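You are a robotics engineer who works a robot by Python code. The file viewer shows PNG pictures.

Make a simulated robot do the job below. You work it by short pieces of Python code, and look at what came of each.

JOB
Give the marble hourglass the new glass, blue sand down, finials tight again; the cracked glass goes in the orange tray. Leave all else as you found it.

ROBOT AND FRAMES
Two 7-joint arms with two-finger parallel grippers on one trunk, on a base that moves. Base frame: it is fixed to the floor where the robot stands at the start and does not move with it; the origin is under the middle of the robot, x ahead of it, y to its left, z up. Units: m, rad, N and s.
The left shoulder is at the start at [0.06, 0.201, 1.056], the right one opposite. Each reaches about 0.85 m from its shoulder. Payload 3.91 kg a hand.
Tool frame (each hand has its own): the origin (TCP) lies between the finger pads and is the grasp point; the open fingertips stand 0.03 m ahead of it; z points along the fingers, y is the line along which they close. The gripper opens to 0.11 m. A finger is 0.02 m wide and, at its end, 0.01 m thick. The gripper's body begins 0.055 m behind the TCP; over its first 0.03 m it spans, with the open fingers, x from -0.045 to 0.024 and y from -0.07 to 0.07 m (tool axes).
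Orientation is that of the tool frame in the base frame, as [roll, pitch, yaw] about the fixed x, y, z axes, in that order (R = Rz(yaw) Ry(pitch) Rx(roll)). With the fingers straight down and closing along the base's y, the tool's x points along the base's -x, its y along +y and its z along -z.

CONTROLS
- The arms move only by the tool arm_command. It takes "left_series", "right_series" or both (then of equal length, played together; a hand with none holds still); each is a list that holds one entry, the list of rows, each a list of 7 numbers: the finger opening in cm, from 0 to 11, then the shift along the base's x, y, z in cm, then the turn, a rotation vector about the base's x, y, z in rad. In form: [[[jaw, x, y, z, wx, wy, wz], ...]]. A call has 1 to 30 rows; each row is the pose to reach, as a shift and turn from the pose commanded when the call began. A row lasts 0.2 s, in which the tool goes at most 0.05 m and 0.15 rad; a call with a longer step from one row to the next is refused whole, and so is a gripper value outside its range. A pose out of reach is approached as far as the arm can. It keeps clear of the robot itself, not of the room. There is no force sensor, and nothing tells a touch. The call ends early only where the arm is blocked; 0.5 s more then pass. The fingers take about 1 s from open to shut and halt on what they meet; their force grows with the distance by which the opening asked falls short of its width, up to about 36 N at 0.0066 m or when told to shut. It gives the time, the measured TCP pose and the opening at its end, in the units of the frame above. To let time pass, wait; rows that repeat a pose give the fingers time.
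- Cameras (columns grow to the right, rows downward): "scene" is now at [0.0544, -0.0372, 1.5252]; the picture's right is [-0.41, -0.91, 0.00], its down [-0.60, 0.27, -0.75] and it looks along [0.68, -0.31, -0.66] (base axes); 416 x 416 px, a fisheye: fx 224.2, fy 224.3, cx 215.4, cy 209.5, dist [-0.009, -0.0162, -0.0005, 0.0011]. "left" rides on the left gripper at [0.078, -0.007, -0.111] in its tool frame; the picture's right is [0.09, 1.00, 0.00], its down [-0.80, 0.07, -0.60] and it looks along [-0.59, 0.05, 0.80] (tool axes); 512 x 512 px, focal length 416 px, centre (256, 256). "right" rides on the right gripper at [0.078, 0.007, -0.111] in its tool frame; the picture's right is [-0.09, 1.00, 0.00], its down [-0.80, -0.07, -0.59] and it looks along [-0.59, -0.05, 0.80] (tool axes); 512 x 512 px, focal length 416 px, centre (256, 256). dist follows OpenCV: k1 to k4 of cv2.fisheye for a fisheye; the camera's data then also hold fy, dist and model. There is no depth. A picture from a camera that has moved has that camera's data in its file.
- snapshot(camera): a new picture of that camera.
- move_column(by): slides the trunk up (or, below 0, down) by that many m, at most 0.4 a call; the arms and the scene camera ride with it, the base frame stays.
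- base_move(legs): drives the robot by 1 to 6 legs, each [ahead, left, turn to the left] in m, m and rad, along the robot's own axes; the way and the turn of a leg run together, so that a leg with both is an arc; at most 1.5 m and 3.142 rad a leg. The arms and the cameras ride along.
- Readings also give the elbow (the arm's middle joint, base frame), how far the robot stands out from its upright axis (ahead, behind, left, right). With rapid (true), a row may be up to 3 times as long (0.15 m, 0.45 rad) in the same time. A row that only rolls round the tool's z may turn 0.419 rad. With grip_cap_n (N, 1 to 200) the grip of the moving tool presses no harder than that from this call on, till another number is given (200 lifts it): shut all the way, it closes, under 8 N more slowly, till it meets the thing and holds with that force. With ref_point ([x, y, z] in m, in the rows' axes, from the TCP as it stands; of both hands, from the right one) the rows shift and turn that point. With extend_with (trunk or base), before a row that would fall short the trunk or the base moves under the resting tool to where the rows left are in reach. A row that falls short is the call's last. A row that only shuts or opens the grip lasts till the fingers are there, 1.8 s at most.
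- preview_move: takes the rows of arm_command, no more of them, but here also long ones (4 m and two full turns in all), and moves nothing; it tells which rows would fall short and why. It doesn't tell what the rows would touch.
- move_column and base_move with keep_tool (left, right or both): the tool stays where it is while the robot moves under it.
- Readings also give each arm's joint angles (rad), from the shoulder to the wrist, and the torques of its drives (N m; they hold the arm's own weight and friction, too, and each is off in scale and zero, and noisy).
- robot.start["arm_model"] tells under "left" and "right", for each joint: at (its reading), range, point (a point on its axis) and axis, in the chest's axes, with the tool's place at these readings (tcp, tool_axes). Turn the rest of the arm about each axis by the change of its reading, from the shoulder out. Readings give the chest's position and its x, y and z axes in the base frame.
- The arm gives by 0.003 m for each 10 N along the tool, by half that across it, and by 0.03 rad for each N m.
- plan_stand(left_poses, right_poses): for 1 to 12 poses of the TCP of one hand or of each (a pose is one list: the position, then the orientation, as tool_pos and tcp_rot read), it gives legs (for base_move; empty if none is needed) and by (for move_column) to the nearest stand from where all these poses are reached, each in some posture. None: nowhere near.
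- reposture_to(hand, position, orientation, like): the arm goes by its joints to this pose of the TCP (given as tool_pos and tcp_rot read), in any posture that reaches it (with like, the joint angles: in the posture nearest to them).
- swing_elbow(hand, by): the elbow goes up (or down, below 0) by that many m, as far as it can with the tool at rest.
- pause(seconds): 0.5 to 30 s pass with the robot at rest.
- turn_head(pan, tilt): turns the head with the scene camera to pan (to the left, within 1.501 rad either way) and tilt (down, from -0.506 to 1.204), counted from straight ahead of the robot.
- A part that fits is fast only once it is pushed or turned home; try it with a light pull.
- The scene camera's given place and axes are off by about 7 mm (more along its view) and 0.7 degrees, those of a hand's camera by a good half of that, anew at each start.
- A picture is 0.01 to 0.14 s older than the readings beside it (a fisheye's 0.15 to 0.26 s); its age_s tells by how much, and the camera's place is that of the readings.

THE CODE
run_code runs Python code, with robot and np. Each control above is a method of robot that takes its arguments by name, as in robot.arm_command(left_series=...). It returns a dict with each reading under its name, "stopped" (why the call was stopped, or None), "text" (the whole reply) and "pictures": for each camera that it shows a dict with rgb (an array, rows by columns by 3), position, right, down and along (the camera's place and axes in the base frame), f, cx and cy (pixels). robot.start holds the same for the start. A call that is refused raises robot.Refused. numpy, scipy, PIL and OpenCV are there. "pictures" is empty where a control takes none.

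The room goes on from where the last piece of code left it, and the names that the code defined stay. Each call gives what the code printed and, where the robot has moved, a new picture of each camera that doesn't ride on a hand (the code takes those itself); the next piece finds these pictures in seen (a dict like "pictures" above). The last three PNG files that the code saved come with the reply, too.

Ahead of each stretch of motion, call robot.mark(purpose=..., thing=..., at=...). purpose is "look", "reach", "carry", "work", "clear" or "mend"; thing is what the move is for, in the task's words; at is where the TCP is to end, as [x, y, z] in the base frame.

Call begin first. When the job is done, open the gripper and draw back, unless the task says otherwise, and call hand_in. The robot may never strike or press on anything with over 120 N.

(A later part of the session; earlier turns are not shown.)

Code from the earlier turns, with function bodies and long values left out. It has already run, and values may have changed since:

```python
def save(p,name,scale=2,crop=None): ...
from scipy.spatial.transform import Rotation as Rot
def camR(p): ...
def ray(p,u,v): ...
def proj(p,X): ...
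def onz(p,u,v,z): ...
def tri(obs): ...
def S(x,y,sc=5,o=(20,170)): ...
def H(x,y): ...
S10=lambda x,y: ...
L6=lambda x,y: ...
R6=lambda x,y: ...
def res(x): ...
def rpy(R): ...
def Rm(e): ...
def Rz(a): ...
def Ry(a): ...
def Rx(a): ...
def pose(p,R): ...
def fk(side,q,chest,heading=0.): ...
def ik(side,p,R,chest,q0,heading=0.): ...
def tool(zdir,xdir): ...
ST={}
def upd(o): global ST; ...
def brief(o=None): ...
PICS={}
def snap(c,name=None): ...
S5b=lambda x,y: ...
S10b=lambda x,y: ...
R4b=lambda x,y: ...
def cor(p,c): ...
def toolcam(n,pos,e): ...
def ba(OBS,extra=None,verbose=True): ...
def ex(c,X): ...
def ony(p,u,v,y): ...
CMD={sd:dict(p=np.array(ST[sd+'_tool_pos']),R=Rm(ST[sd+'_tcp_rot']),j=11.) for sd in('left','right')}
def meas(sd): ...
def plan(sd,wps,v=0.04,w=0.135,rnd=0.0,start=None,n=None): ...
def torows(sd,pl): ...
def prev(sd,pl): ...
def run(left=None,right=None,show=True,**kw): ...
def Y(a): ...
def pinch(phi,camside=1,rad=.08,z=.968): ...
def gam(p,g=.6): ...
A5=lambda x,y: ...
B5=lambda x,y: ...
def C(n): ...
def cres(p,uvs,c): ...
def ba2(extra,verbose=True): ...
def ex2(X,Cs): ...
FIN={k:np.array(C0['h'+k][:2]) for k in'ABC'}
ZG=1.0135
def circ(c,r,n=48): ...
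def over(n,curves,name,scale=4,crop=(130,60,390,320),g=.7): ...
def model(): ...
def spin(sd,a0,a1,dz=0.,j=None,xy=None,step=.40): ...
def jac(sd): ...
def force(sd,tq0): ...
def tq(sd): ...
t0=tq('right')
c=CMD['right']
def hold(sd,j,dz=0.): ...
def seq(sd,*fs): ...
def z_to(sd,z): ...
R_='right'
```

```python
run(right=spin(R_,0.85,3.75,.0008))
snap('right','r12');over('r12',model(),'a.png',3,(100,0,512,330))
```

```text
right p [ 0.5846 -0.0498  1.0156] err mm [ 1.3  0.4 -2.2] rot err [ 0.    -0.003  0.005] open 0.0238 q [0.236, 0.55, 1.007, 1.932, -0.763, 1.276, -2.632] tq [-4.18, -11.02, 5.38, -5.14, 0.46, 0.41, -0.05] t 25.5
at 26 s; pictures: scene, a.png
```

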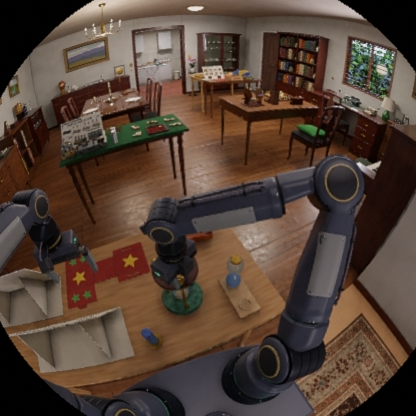

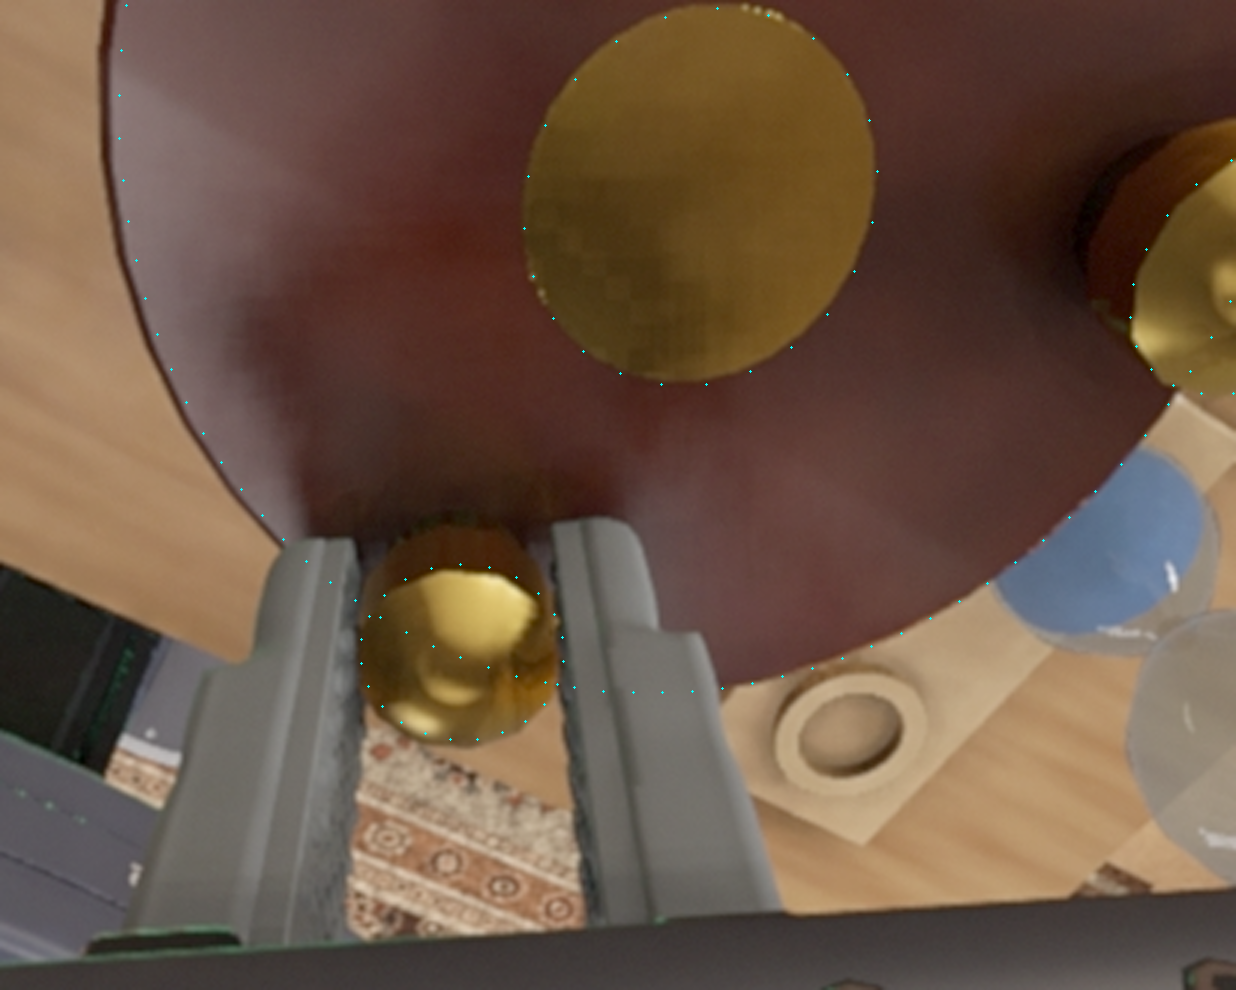

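```python
run(right=seq(R_,lambda:hold(R_,2.0,z_to(R_,1.0157)),lambda:hold(R_,3.8),lambda:spin(R_,3.75,-2.05),lambda:hold(R_,0.)))
run(right=spin(R_,-2.05,0.85,.0028))
snap('right','r13');over('r13',model(),'b.png',3,(0,0,412,330))
```

```text
right p [ 0.5832 -0.0507  1.0165] err mm [-0.1 -0.5  0.8] rot err [-0.     0.002 -0.005] open 0.0238 q [-0.674, 0.36, -0.166, 1.925, -0.295, 1.045, 2.737] tq [-2.95, -7.55, 1.4, -5.6, -0.01, -0.06, -0.01] t 30.6
right p [ 0.5833 -0.0506  1.017 ] err mm [-0.  -0.4 -1.5] rot err [0.    0.    0.003] open 0.0236 q [-0.222, 0.374, 0.384, 1.929, -0.489, 1.107, 0.014] tq [-3.18, -10.08, 3.32, -5.59, 0.28, 0.78, 0.0] t 32.8
at 33 s; pictures: scene, b.png
```

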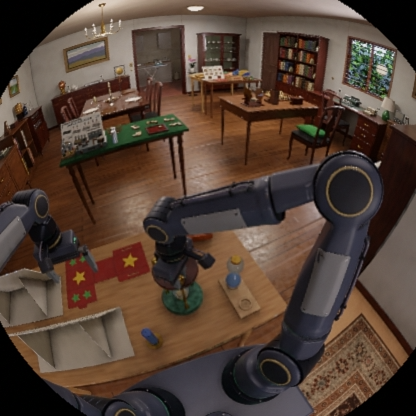

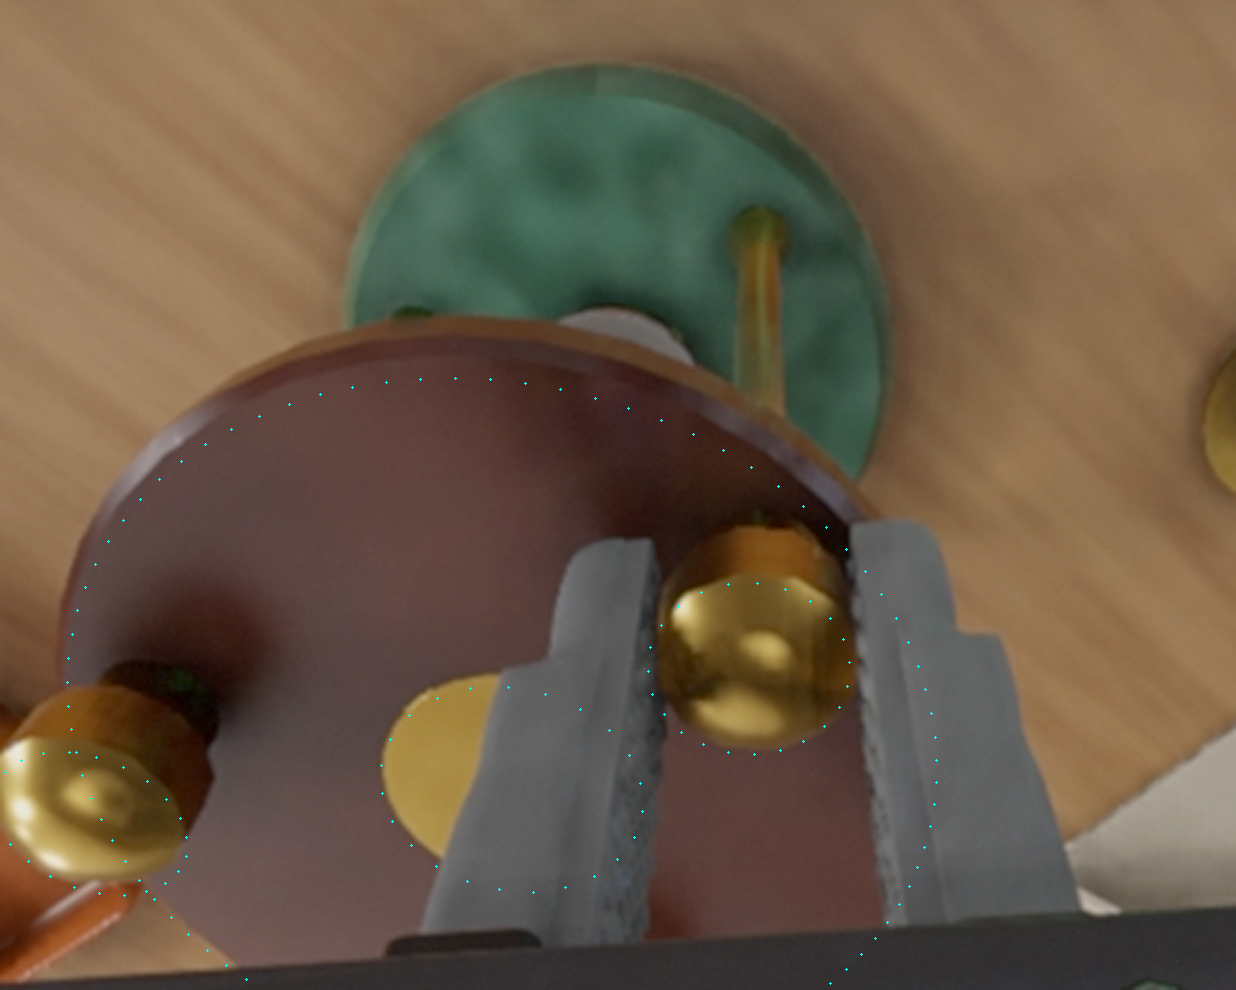

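```python
run(right=spin(R_,0.85,3.75,.0008))
snap('right','r14');over('r14',model(),'a.png',3,(100,0,512,330))
```

```text
right p [ 0.5832 -0.0507  1.0164] err mm [-0.1 -0.5 -2.9] rot err [-0.     0.001  0.002] open 0.0236 q [0.223, 0.538, 0.986, 1.927, -0.747, 1.271, -2.642] tq [-3.57, -11.1, 5.17, -5.36, 0.27, 0.58, -0.01] t 34.9
at 35 s; pictures: scene, a.png
```

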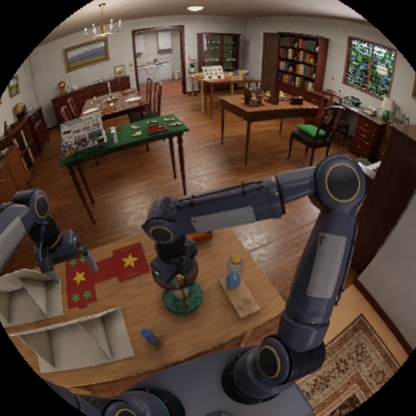

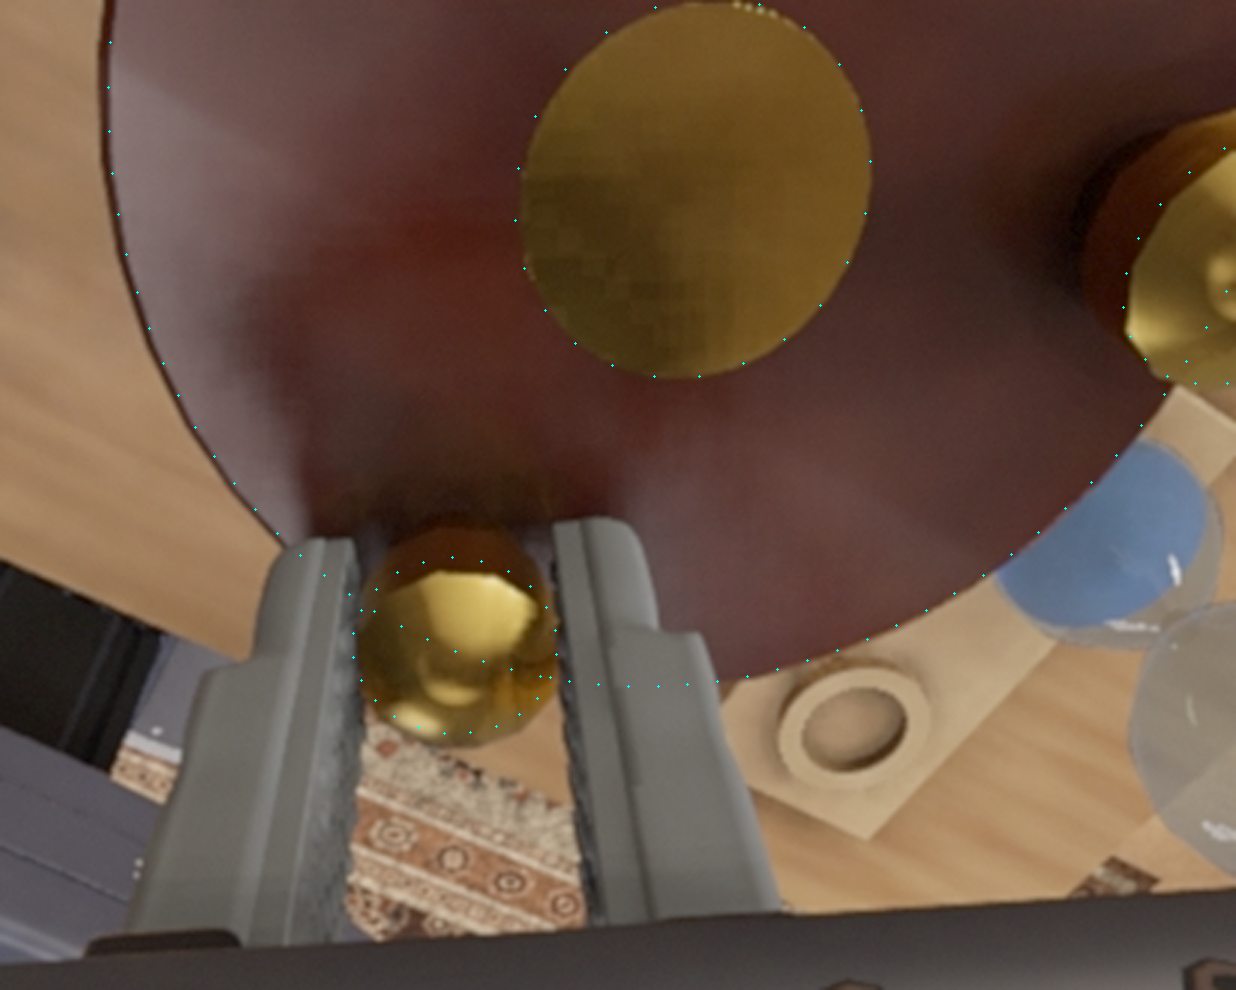

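```python
run(right=seq(R_,lambda:hold(R_,2.0,z_to(R_,1.0168)),lambda:hold(R_,3.8),lambda:spin(R_,3.75,-2.05),lambda:hold(R_,0.)))
run(right=spin(R_,-2.05,0.85,.0028))
snap('right','r15');over('r15',model(),'b.png',3,(0,0,412,330))
```

```text
right p [ 0.5831 -0.0511  1.016 ] err mm [-0.2 -0.9 -0.8] rot err [-0.    -0.001 -0.004] open 0.0236 q [-0.663, 0.358, -0.155, 1.927, -0.298, 1.044, 2.738] tq [-2.68, -7.46, 1.36, -5.88, 0.01, -0.06, -0.05] t 39.7
right p [ 0.5838 -0.0501  1.0193] err mm [ 0.5  0.1 -0.3] rot err [-0.002  0.005  0.003] open 0.0236 q [-0.215, 0.374, 0.396, 1.922, -0.487, 1.122, 0.014] tq [-3.68, -9.14, 2.52, -4.64, 0.37, 0.29, 0.0] t 41.9
at 42 s; pictures: scene, b.png
```

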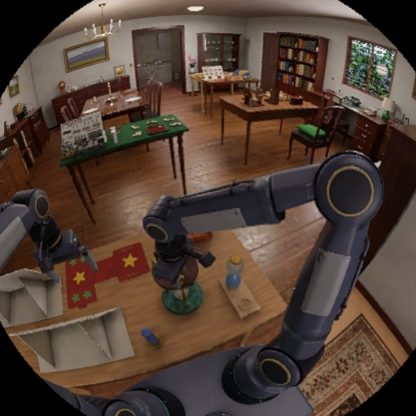

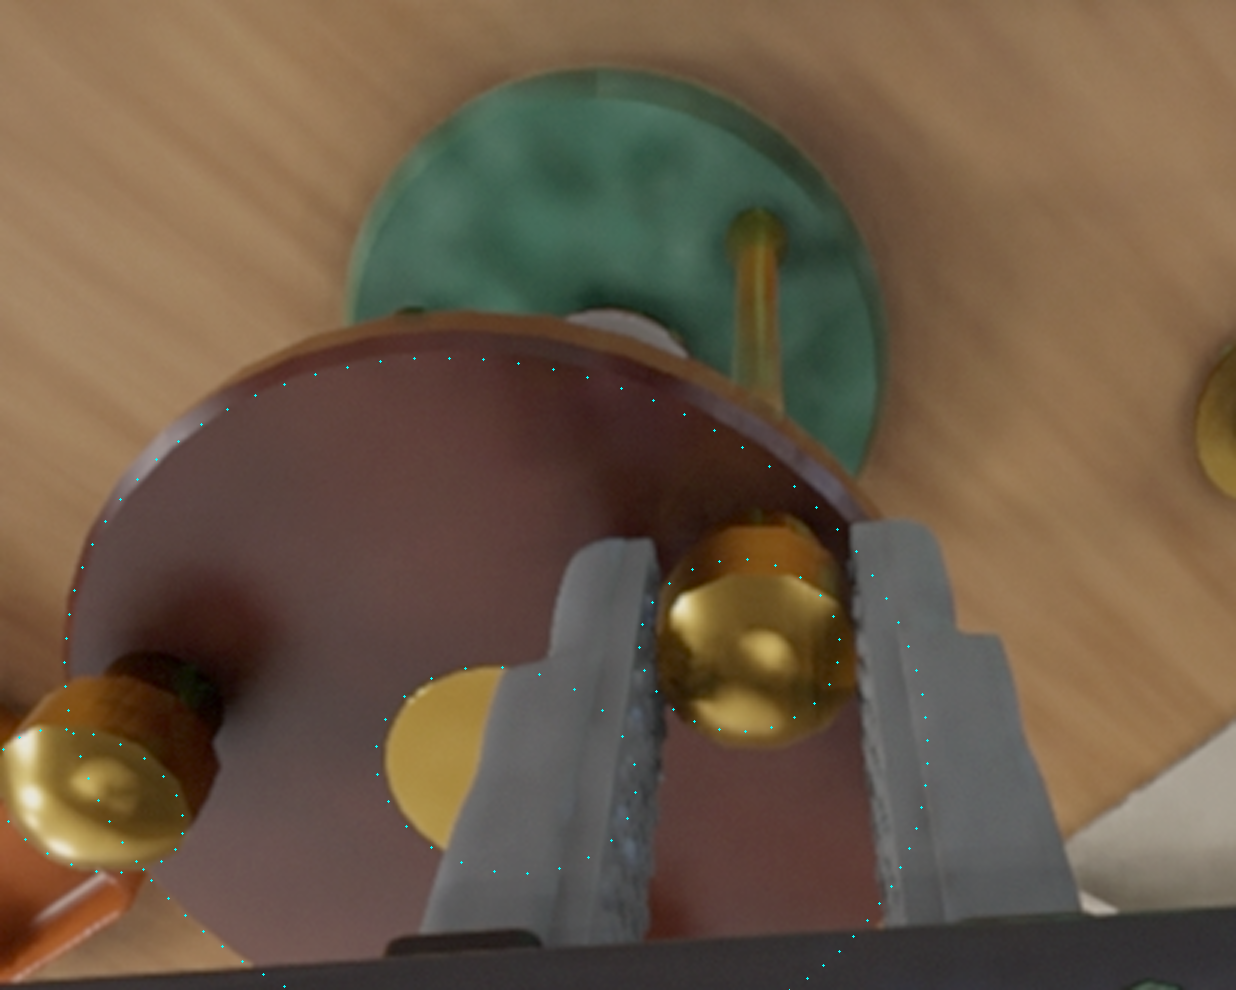

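```python
t0=tq(R_);z0=meas(R_)[0][2]
robot.mark(purpose='carry',thing='near finial',at=[.745,-.29,.82])
run(right=hold(R_,0.,.0025))
F=force(R_,t0);print(F,meas(R_)[0][2]-z0)
if F[2]<3.5:
    c=CMD[R_]
    run(right=plan(R_,[(c['p']+[0,0,.012],None,None),(c['p']+[0,0,.03],None,None),([.60,-.10,1.065],Y(1.1),None)],v=.015,rnd=.5))
    snap('right','r16');over('r16',model(),'b.png',2,(0,0,512,512))
```

```text
right p [ 0.5823 -0.0494  1.0209] err mm [-1.   0.8 -1.2] rot err [-0.001  0.002 -0.   ] open 0.0236 q [-0.218, 0.37, 0.396, 1.916, -0.483, 1.131, 0.016] tq [-2.83, -9.16, 2.31, -6.01, 0.12, 0.04, -0.04] t 42.6
[ 2.6977 -0.1363  0.545 ] 0.0015999999999998238
right p [ 0.5991 -0.1002  1.0643] err mm [-0.9 -0.2 -0.7] rot err [ 0.001 -0.001 -0.001] open 0.0236 q [-0.087, 0.26, 0.421, 1.838, -0.442, 1.26, -0.421] tq [-2.68, -8.56, 2.77, -5.91, 0.01, 0.06, -0.01] t 44.3
at 44 s; pictures: scene, b.png
```

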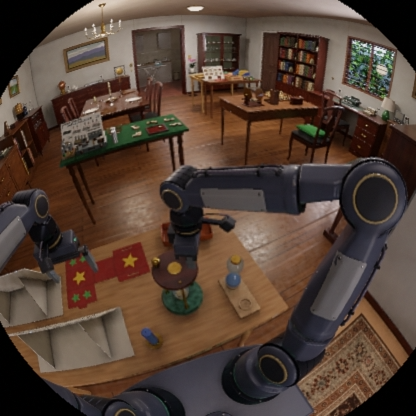

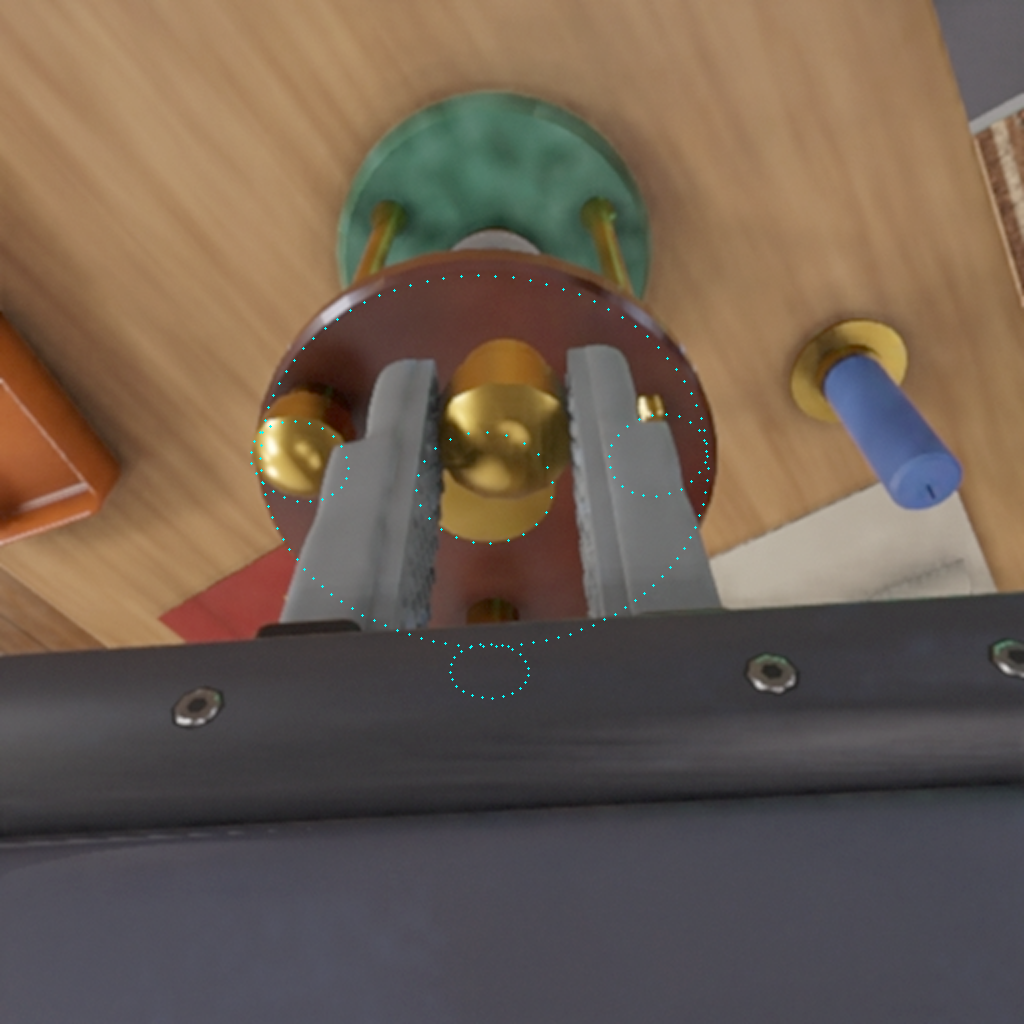

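```python
PARK=dict(C=np.array([.745,-.27]),B=np.array([.745,-.225]),A=np.array([.745,-.18]))
robot.mark(purpose='carry',thing='near finial',at=[*PARK['C'],.818])
YP=np.pi/2
pl=plan(R_,[([.715,-.21,1.055],Y(1.4),None),([*PARK['C'],.93],Y(YP),None),([*PARK['C'],.826],None,None)],v=.04,rnd=1.0)
prev(R_,pl);run(right=pl);t0=tq(R_)
snap('right','r17');save(PICS['r17'],'a.png',2)
run(right=[(np.r_[PARK['C'],z],Y(YP),0.) for z in(.821,.818)]);print(force(R_,t0))
```

```text
every row is in reach
right p [ 0.7444 -0.2704  0.8263] err mm [-0.6 -0.4  0.3] rot err [-0.002  0.005 -0.001] open 0.0236 q [0.358, 0.852, 0.262, 1.496, -0.733, 0.874, -1.262] tq [-5.11, -16.53, 3.43, -4.29, 0.05, 0.07, -0.05] t 47.2
right p [ 0.7444 -0.2707  0.817 ] err mm [-0.6 -0.7 -1. ] rot err [-0.002  0.005 -0.001] open 0.0236 q [0.36, 0.869, 0.255, 1.491, -0.74, 0.86, -1.258] tq [-5.38, -15.75, 3.24, -4.26, 0.04, 0.04, -0.04] t 48.2
[ 0.4279  0.2348 -1.4924]
at 48 s; pictures: scene, a.png
```

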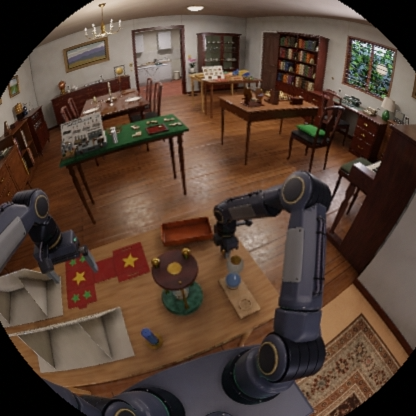

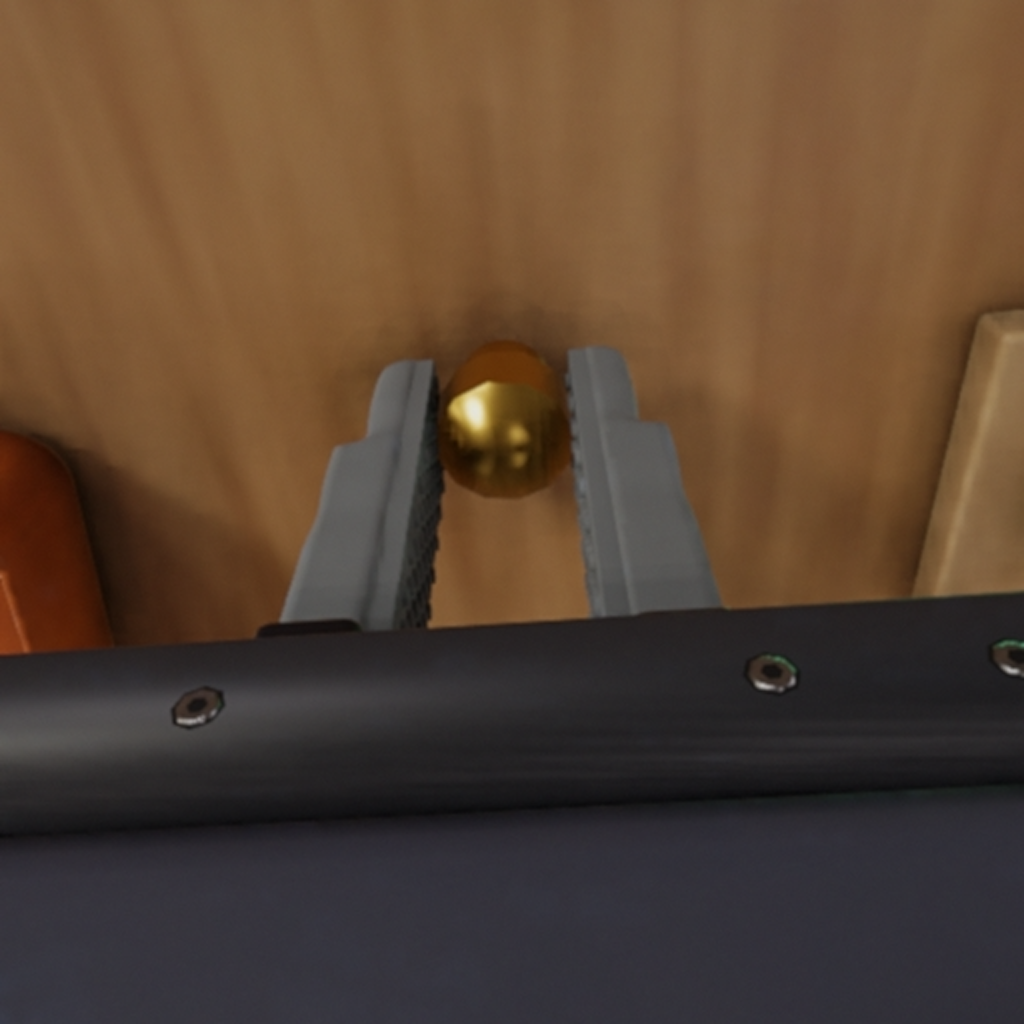

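```python
for i in range(4):
    run(right=hold(R_,0.,-.0015));F=force(R_,t0);print(F,CMD[R_]['p'][2])
    if F[2]<-3.5:break
```

```text
right p [ 0.7444 -0.2705  0.8167] err mm [-0.6 -0.5  0.2] rot err [ 0.     0.005 -0.001] open 0.0236 q [0.36, 0.871, 0.255, 1.491, -0.74, 0.859, -1.258] tq [-4.21, -14.93, 2.63, -4.06, -0.11, -0.03, -0.03] t 48.9
[ 0.9073 -0.755  -4.2425] 0.8165
at 49 s; pictures: scene
```

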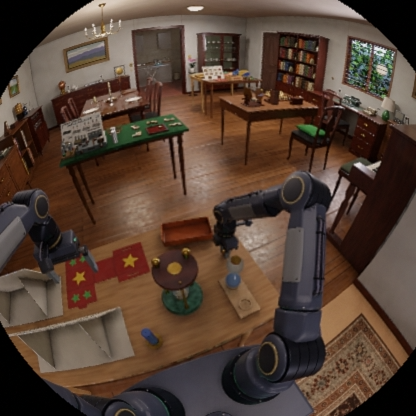

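```python
YAW={'right':YP}
def yplan(sd,a0,wps,v=.04,w=.38,rnd=1.0):
    c=CMD[sd];W=[np.r_[c['p'],a0,c['j']]]
    for p,a,j in wps: W.append(np.r_[W[-1][:3] if p is None else p,W[-1][3] if a is None else a,W[-1][4] if j is None else j])
    W=np.array(W);dW=np.diff(W,axis=0)
    d=np.maximum(np.maximum(np.linalg.norm(dW[:,:3],axis=1)/v,abs(dW[:,3])/w),1e-3);T=np.r_[0,np.cumsum(d)];N=int(np.ceil(T[-1]+1));vel=np.ones(N)
    if N>2:vel[0]=vel[-1]=.5
    t=np.cumsum(vel)/vel.sum()*T[-1];t[-1]=T[-1];out=[]
    for tt in t:
        h=min(rnd,tt,T[-1]-tt);x=np.array([np.interp(tt+np.linspace(-h,h,9),T,W[:,i]).mean() for i in range(5)])
        out.append((x[:3],Y(x[3]),x[4]))
    return out
robot.mark(purpose='clear',thing='near finial',at=[*PARK['C'],.87])
run(right=hold(R_,4.0,.001))
run(right=yplan(R_,YP,[([*PARK['C'],.86],None,4.2)],v=.025))
snap('right','r18');save(PICS['r18'],'a.png',2)
for a0 in(-2.3,-2.45,-2.6,-2.9):
    pl=yplan(R_,YP,[([.735,-.24,.99],1.0,None),([.70,-.17,1.065],0,None),([*FIN['B'],1.06],a0,None)])
    print(a0,len(pl));prev(R_,pl)
```

```text
right p [ 0.7452 -0.2696  0.8163] err mm [ 0.2  0.4 -1.2] rot err [ 0.     0.008 -0.001] open 0.0397 q [0.36, 0.873, 0.257, 1.487, -0.738, 0.862, -1.262] tq [-5.24, -16.42, 3.13, -3.58, 0.0, -0.02, 0.04] t 49.5
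right p [ 0.7445 -0.2704  0.8612] err mm [-0.5 -0.4  1.2] rot err [-0.002  0.003 -0.001] open 0.0416 q [0.349, 0.784, 0.284, 1.497, -0.698, 0.939, -1.283] tq [-4.89, -15.66, 3.11, -4.29, -0.01, -0.07, 0.0] t 51.0
-2.3 14
every row is in reach
-2.45 14
every row is in reach
-2.6 14
every row is in reach
-2.9 15
every row is in reach
at 51 s; pictures: scene, a.png
```

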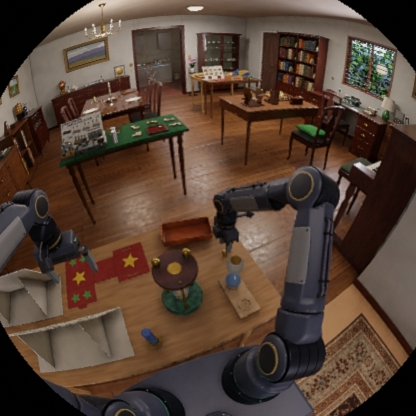

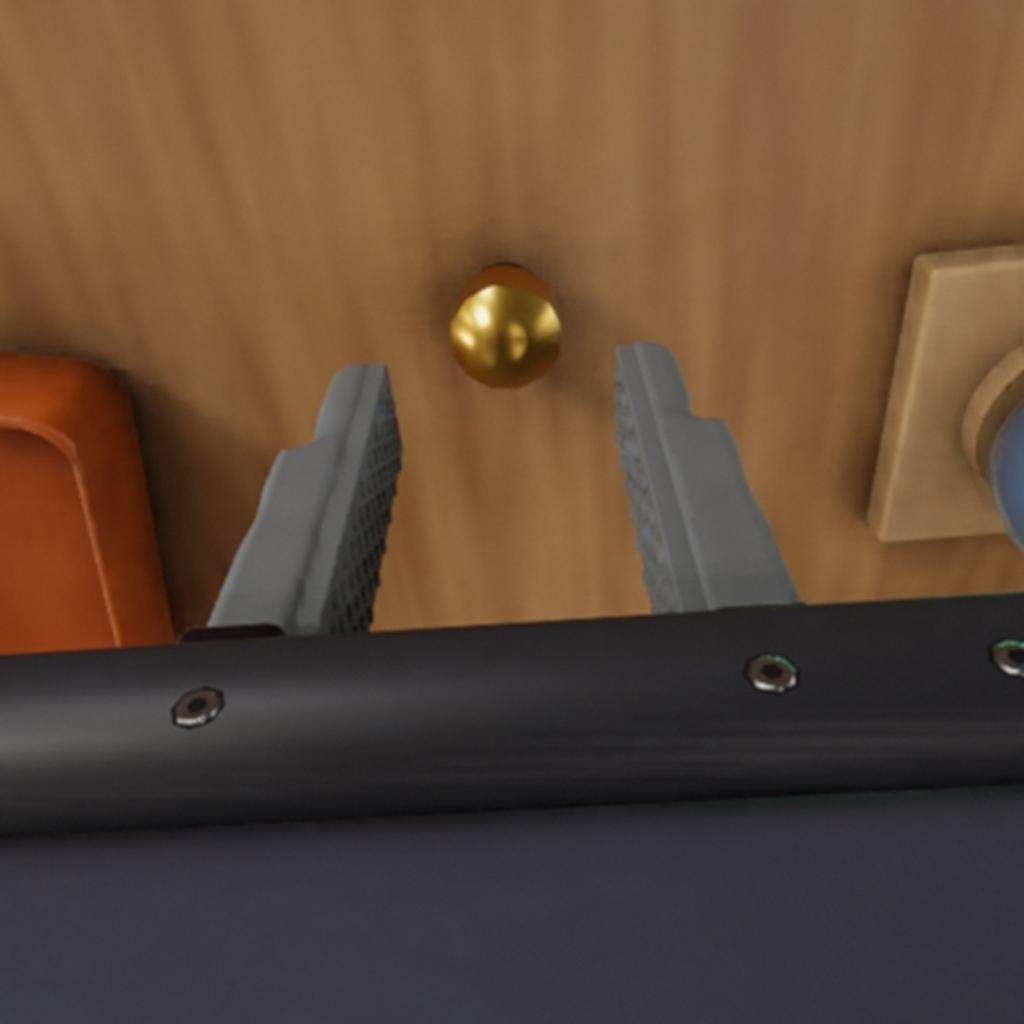

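```python
robot.mark(purpose='reach',thing='far right finial',at=[*FIN['B'],ZG])
pl=yplan(R_,YP,[([.735,-.24,.99],1.2,None),([.70,-.17,1.065],0,None),([*FIN['B'],1.05],-2.3,None)])
try: run(right=pl)
except robot.Refused as e: print('REF',e)
snap('right','r19');over('r19',model(),'a.png',3,(100,0,512,330))
```

```text
REF row 4 steps farther than a row can; nothing moved
at 51 s; pictures: scene, a.png
```

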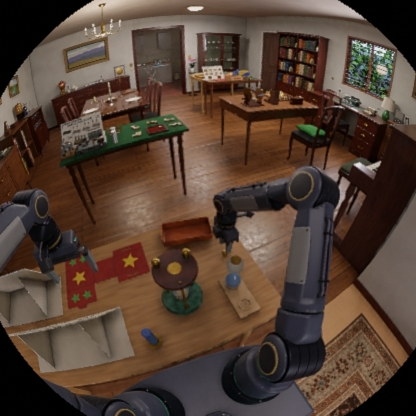

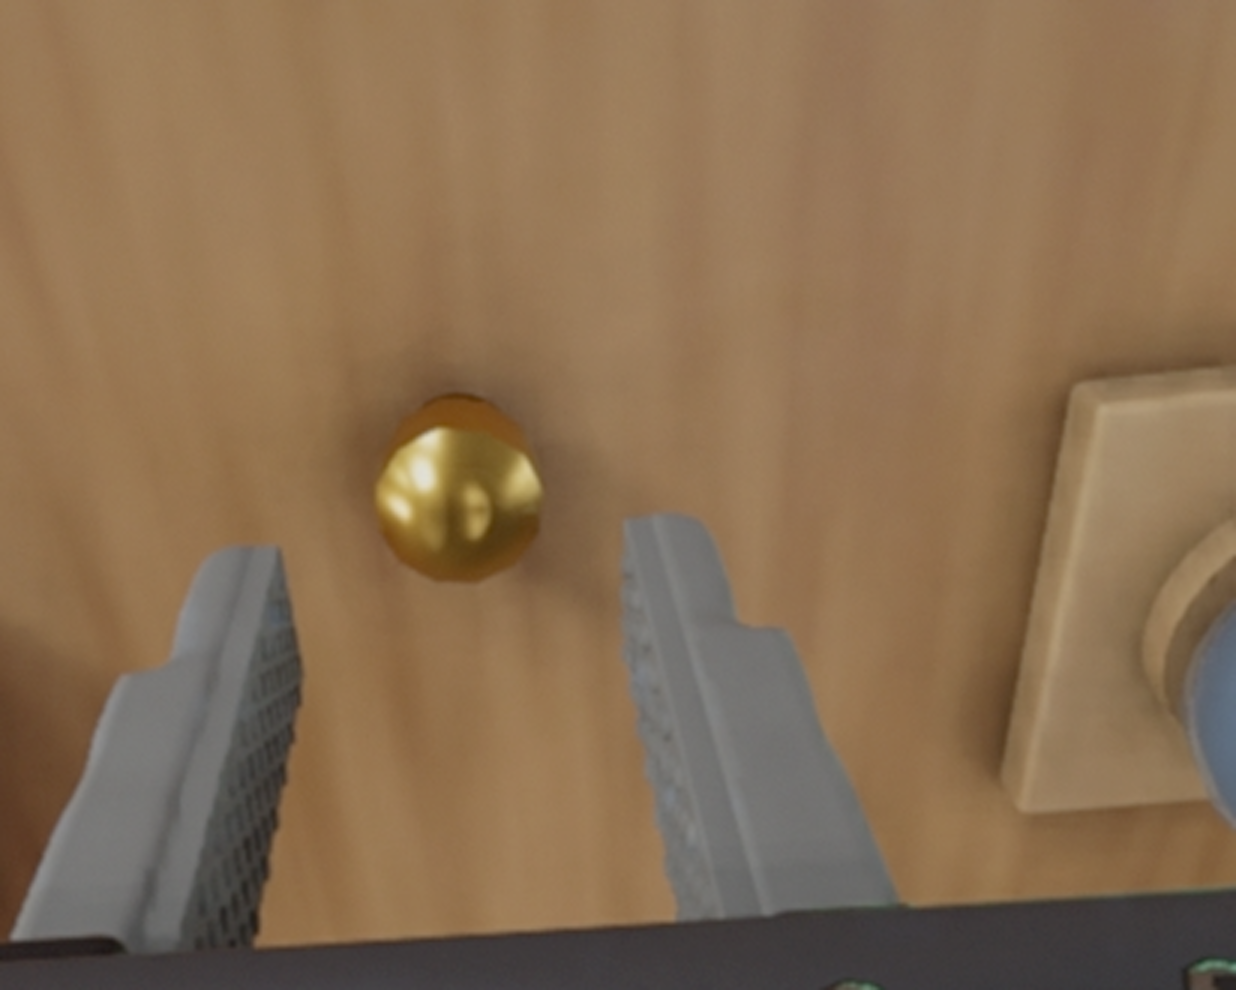

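```python
pl=yplan(R_,YP,[([.735,-.235,.99],.1,None),([.70,-.165,1.06],-1.1,None),([*FIN['B'],1.052],-2.3,None)],w=.147);print(len(pl))
run(right=pl)
snap('right','r19');over('r19',model(),'a.png',3,(0,0,412,330))
```

```text
28
right p [ 0.6616 -0.0969  1.0506] err mm [-1.2 -0.1 -1.4] rot err [-0.001 -0.001  0.001] open 0.0416 q [-0.651, 0.433, -0.368, 1.646, -0.201, 1.187, 2.686] tq [-4.01, -9.15, 1.32, -6.58, 0.05, 0.01, 0.05] t 57.2
at 57 s; pictures: scene, a.png
```

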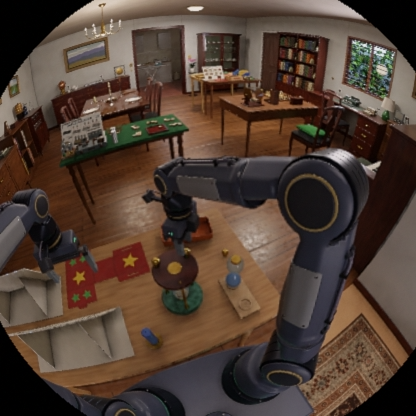

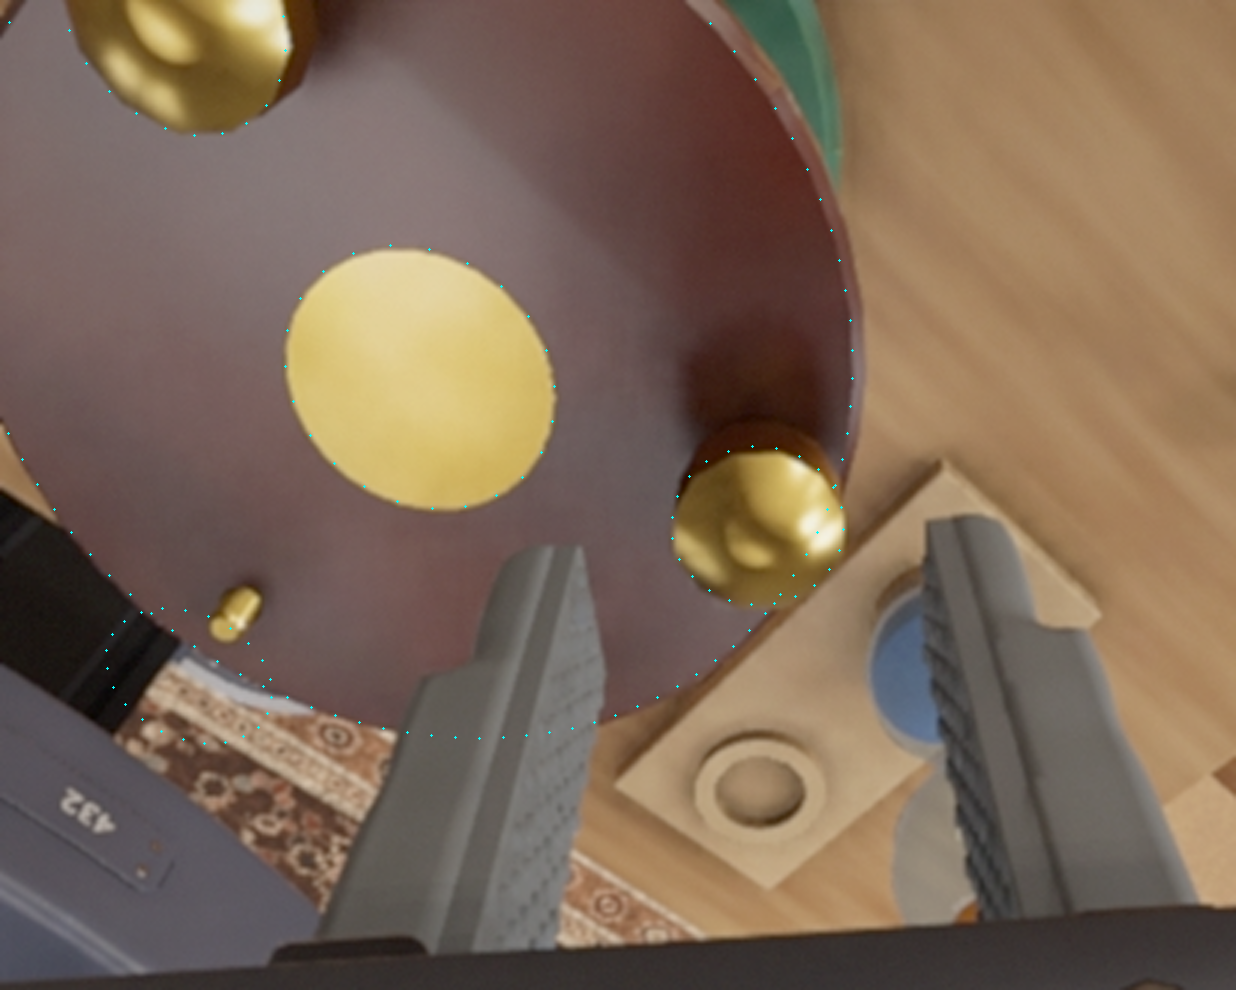

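```python
PITCH=.00115
def unscrew(k,a0,a1,extra):
    robot.mark(purpose='work',thing='finial',at=[*FIN[k],ZG+.004])
    for i in range(3):
        last=i==2
        run(right=seq(R_,lambda:hold(R_,0.),lambda:spin(R_,a0,a1+(extra if last else 0),PITCH+(.0022 if last else 0))))
        if not last: run(right=seq(R_,lambda:hold(R_,3.7),lambda:spin(R_,a1,a0)),show=False)
run(right=yplan(R_,-2.3,[([*FIN['B'],ZG],-2.48,3.8)],v=.018,w=.14))
snap('right','r20');over('r20',model(),'b.png',3,(0,0,412,330))
prev(R_,spin(R_,-2.48,3.95))
```

```text
right p [ 0.6616 -0.0974  1.0135] err mm [-1.2 -0.6  0. ] rot err [-0.003 -0.001  0.   ] open 0.0378 q [-0.628, 0.482, -0.379, 1.712, -0.195, 1.07, 2.864] tq [-3.76, -9.61, 0.92, -5.82, -0.03, -0.11, 0.0] t 58.4
every row is in reach
at 58 s; pictures: scene, b.png
```

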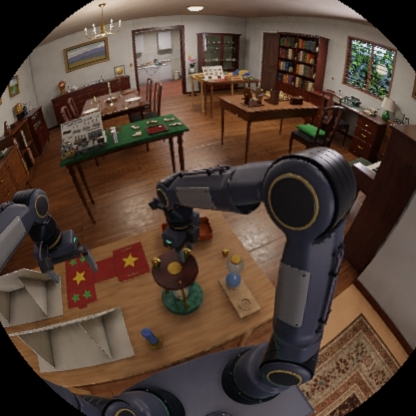

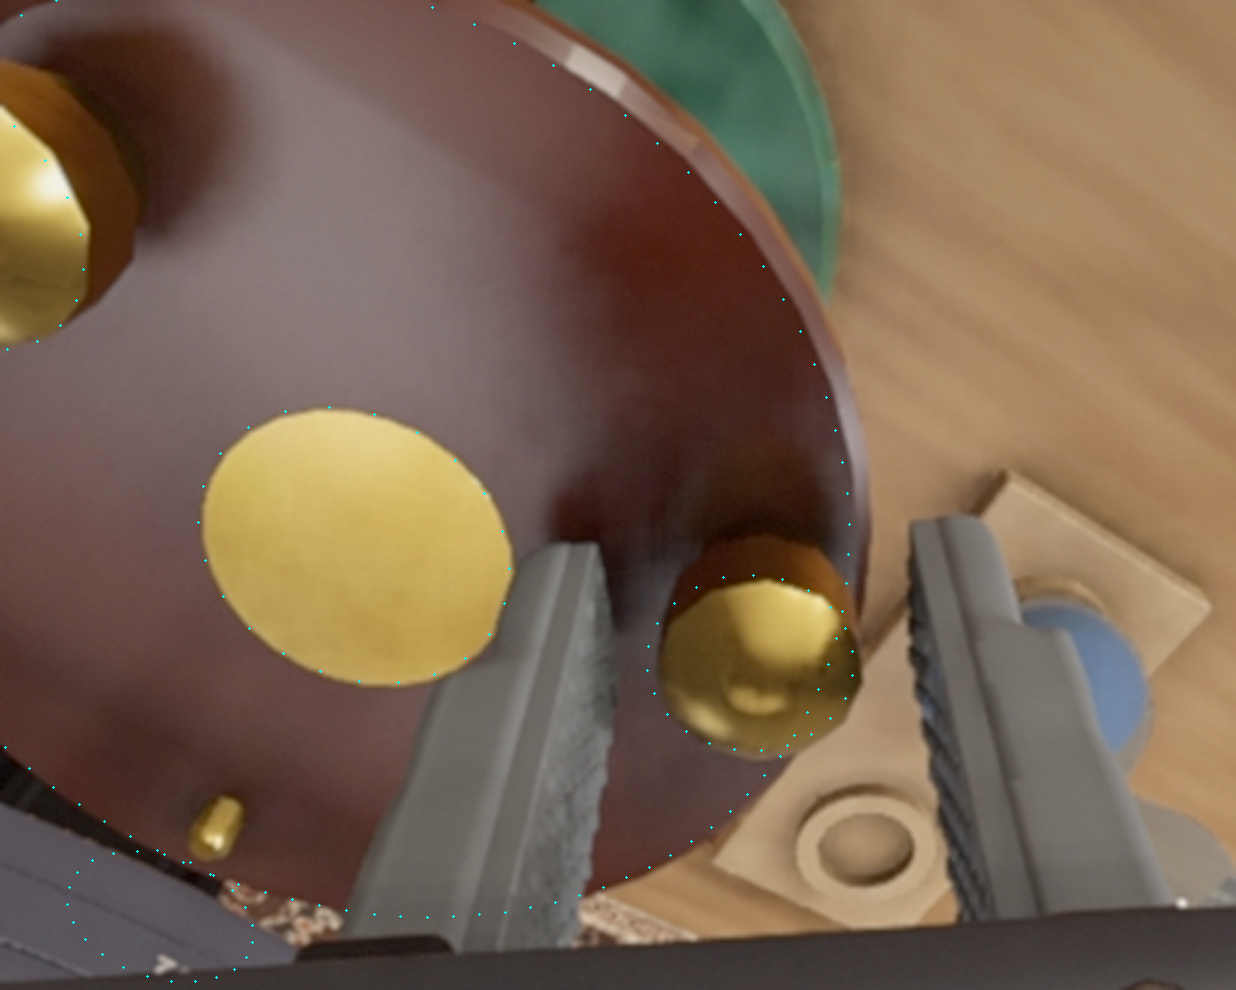

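```python
FIN['B']=FIN['B']+[-.0004,-.0009]
robot.mark(purpose='work',thing='far right finial',at=[*FIN['B'],ZG+.004])
run(right=[(np.r_[FIN['B'],ZG],Y(-2.48),3.4)],show=False)
def unscrew(k,a0,a1,extra):
    for i in range(3):
        last=i==2
        o=run(right=seq(R_,lambda:hold(R_,0.),lambda:spin(R_,a0,a1+(extra if last else 0),PITCH+(.0022 if last else 0))))
        if o['stopped'] or 'short' in o['text']: return
        if not last: run(right=seq(R_,lambda:hold(R_,3.7),lambda:spin(R_,a1,a0)),show=False)
unscrew('B',-2.48,3.8,.2)
snap('right','r21');over('r21',model(),'b.png',3,(0,0,412,330))
```

```text
right p [ 0.6609 -0.0975  1.0132] err mm [-1.5  0.2 -1.4] rot err [0.    0.    0.003] open 0.0238 q [0.291, 0.611, 0.892, 1.714, -0.799, 1.326, -2.934] tq [-3.23, -12.3, 4.17, -5.65, -0.46, 0.14, -0.04] t 63.4
right p [ 0.6627 -0.0962  1.0149] err mm [ 0.3  1.5 -0.9] rot err [-0.     0.001  0.001] open 0.0236 q [0.291, 0.613, 0.895, 1.71, -0.798, 1.33, -2.932] tq [-3.23, -12.07, 4.17, -5.36, -0.33, 0.24, -0.06] t 72.4
right p [ 0.6619 -0.0978  1.0183] err mm [-0.5 -0.1 -0.9] rot err [ 0.    -0.003  0.001] open 0.0236 q [0.456, 0.798, 1.234, 1.707, -1.005, 1.52, -2.986] tq [-4.81, -13.0, 5.23, -3.63, -0.07, -0.17, 0.04] t 82.0
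at 82 s; pictures: scene, b.png
```

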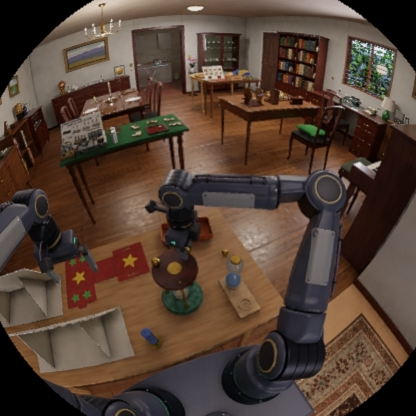

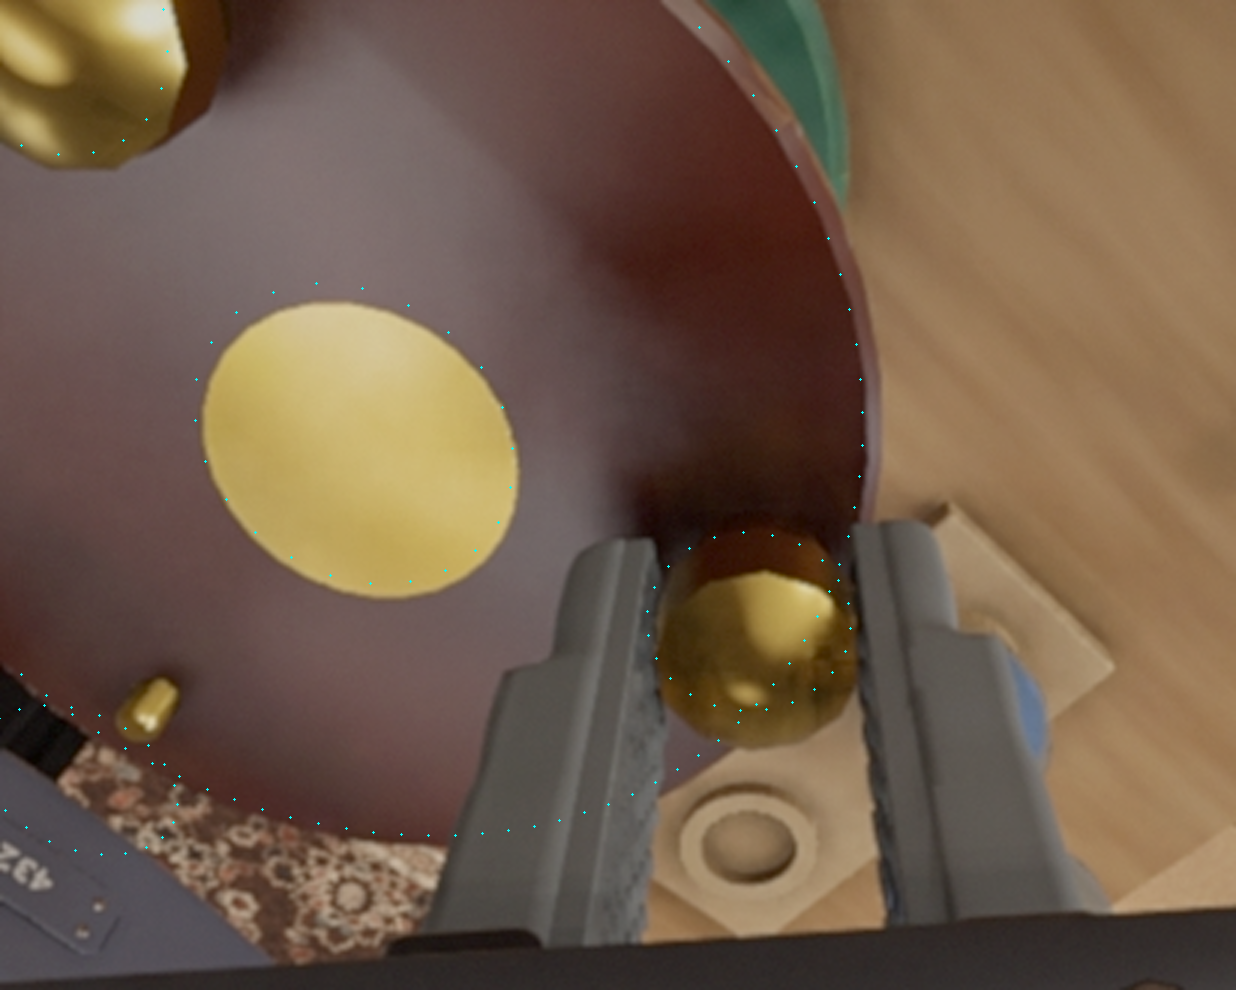

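```python
def trylift(k):
    t0=tq(R_);z0=meas(R_)[0][2]
    run(right=hold(R_,0.,.0025))
    F=force(R_,t0);dz=meas(R_)[0][2]-z0;print('pull',F,dz)
    return F[2]<4 and dz>.0012
def park(k,a):
    c=CMD[R_]
    robot.mark(purpose='carry',thing='finial',at=[*PARK[k],.817])
    pl=yplan(R_,a,[(c['p']+[0,0,.012],a-.14,None),(c['p']+[0,0,.035],a-.42,None),([.735,-.17,1.04],2.6,None),([*PARK[k],.93],YP+.3,None),([*PARK[k],.835],YP,None)],w=.147)
    pl+=[(np.r_[PARK[k],z],Y(YP),0.) for z in(.826,.821)]
    print(len(pl));run(right=pl);t0=tq(R_)
    run(right=[(np.r_[PARK[k],z],Y(YP),0.) for z in(.8185,.8168)]);print('set',force(R_,t0))
ok=trylift('B')
if ok: park('B',4.0)
snap('right','r22');save(PICS['r22'],'a.png',2)
```

```text
right p [ 0.6613 -0.0969  1.0205] err mm [-1.1  0.8 -1.1] rot err [ 0.    -0.003  0.001] open 0.0236 q [0.454, 0.792, 1.236, 1.705, -1.0, 1.524, -2.988] tq [-4.22, -12.92, 5.46, -3.8, 0.04, -0.05, -0.01] t 82.7
pull [-0.4249 -0.4852  0.511 ] 0.0021999999999999797
20
right p [ 0.7446 -0.2233  0.8223] err mm [-0.4  1.7  1.3] rot err [0.004 0.003 0.004] open 0.0236 q [0.494, 0.963, 0.613, 1.518, -1.051, 1.021, -0.997] tq [-4.76, -15.66, 4.51, -3.27, -0.06, -0.12, -0.04] t 87.9
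right p [ 0.745  -0.2247  0.8174] err mm [0.  0.3 0.6] rot err [0.004 0.003 0.004] open 0.0236 q [0.492, 0.972, 0.607, 1.515, -1.056, 1.016, -0.995] tq [-5.68, -15.48, 4.46, -2.71, -0.07, -0.1, 0.04] t 88.5
set [-0.5332  0.756  -0.0068]
at 89 s; pictures: scene, a.png
```

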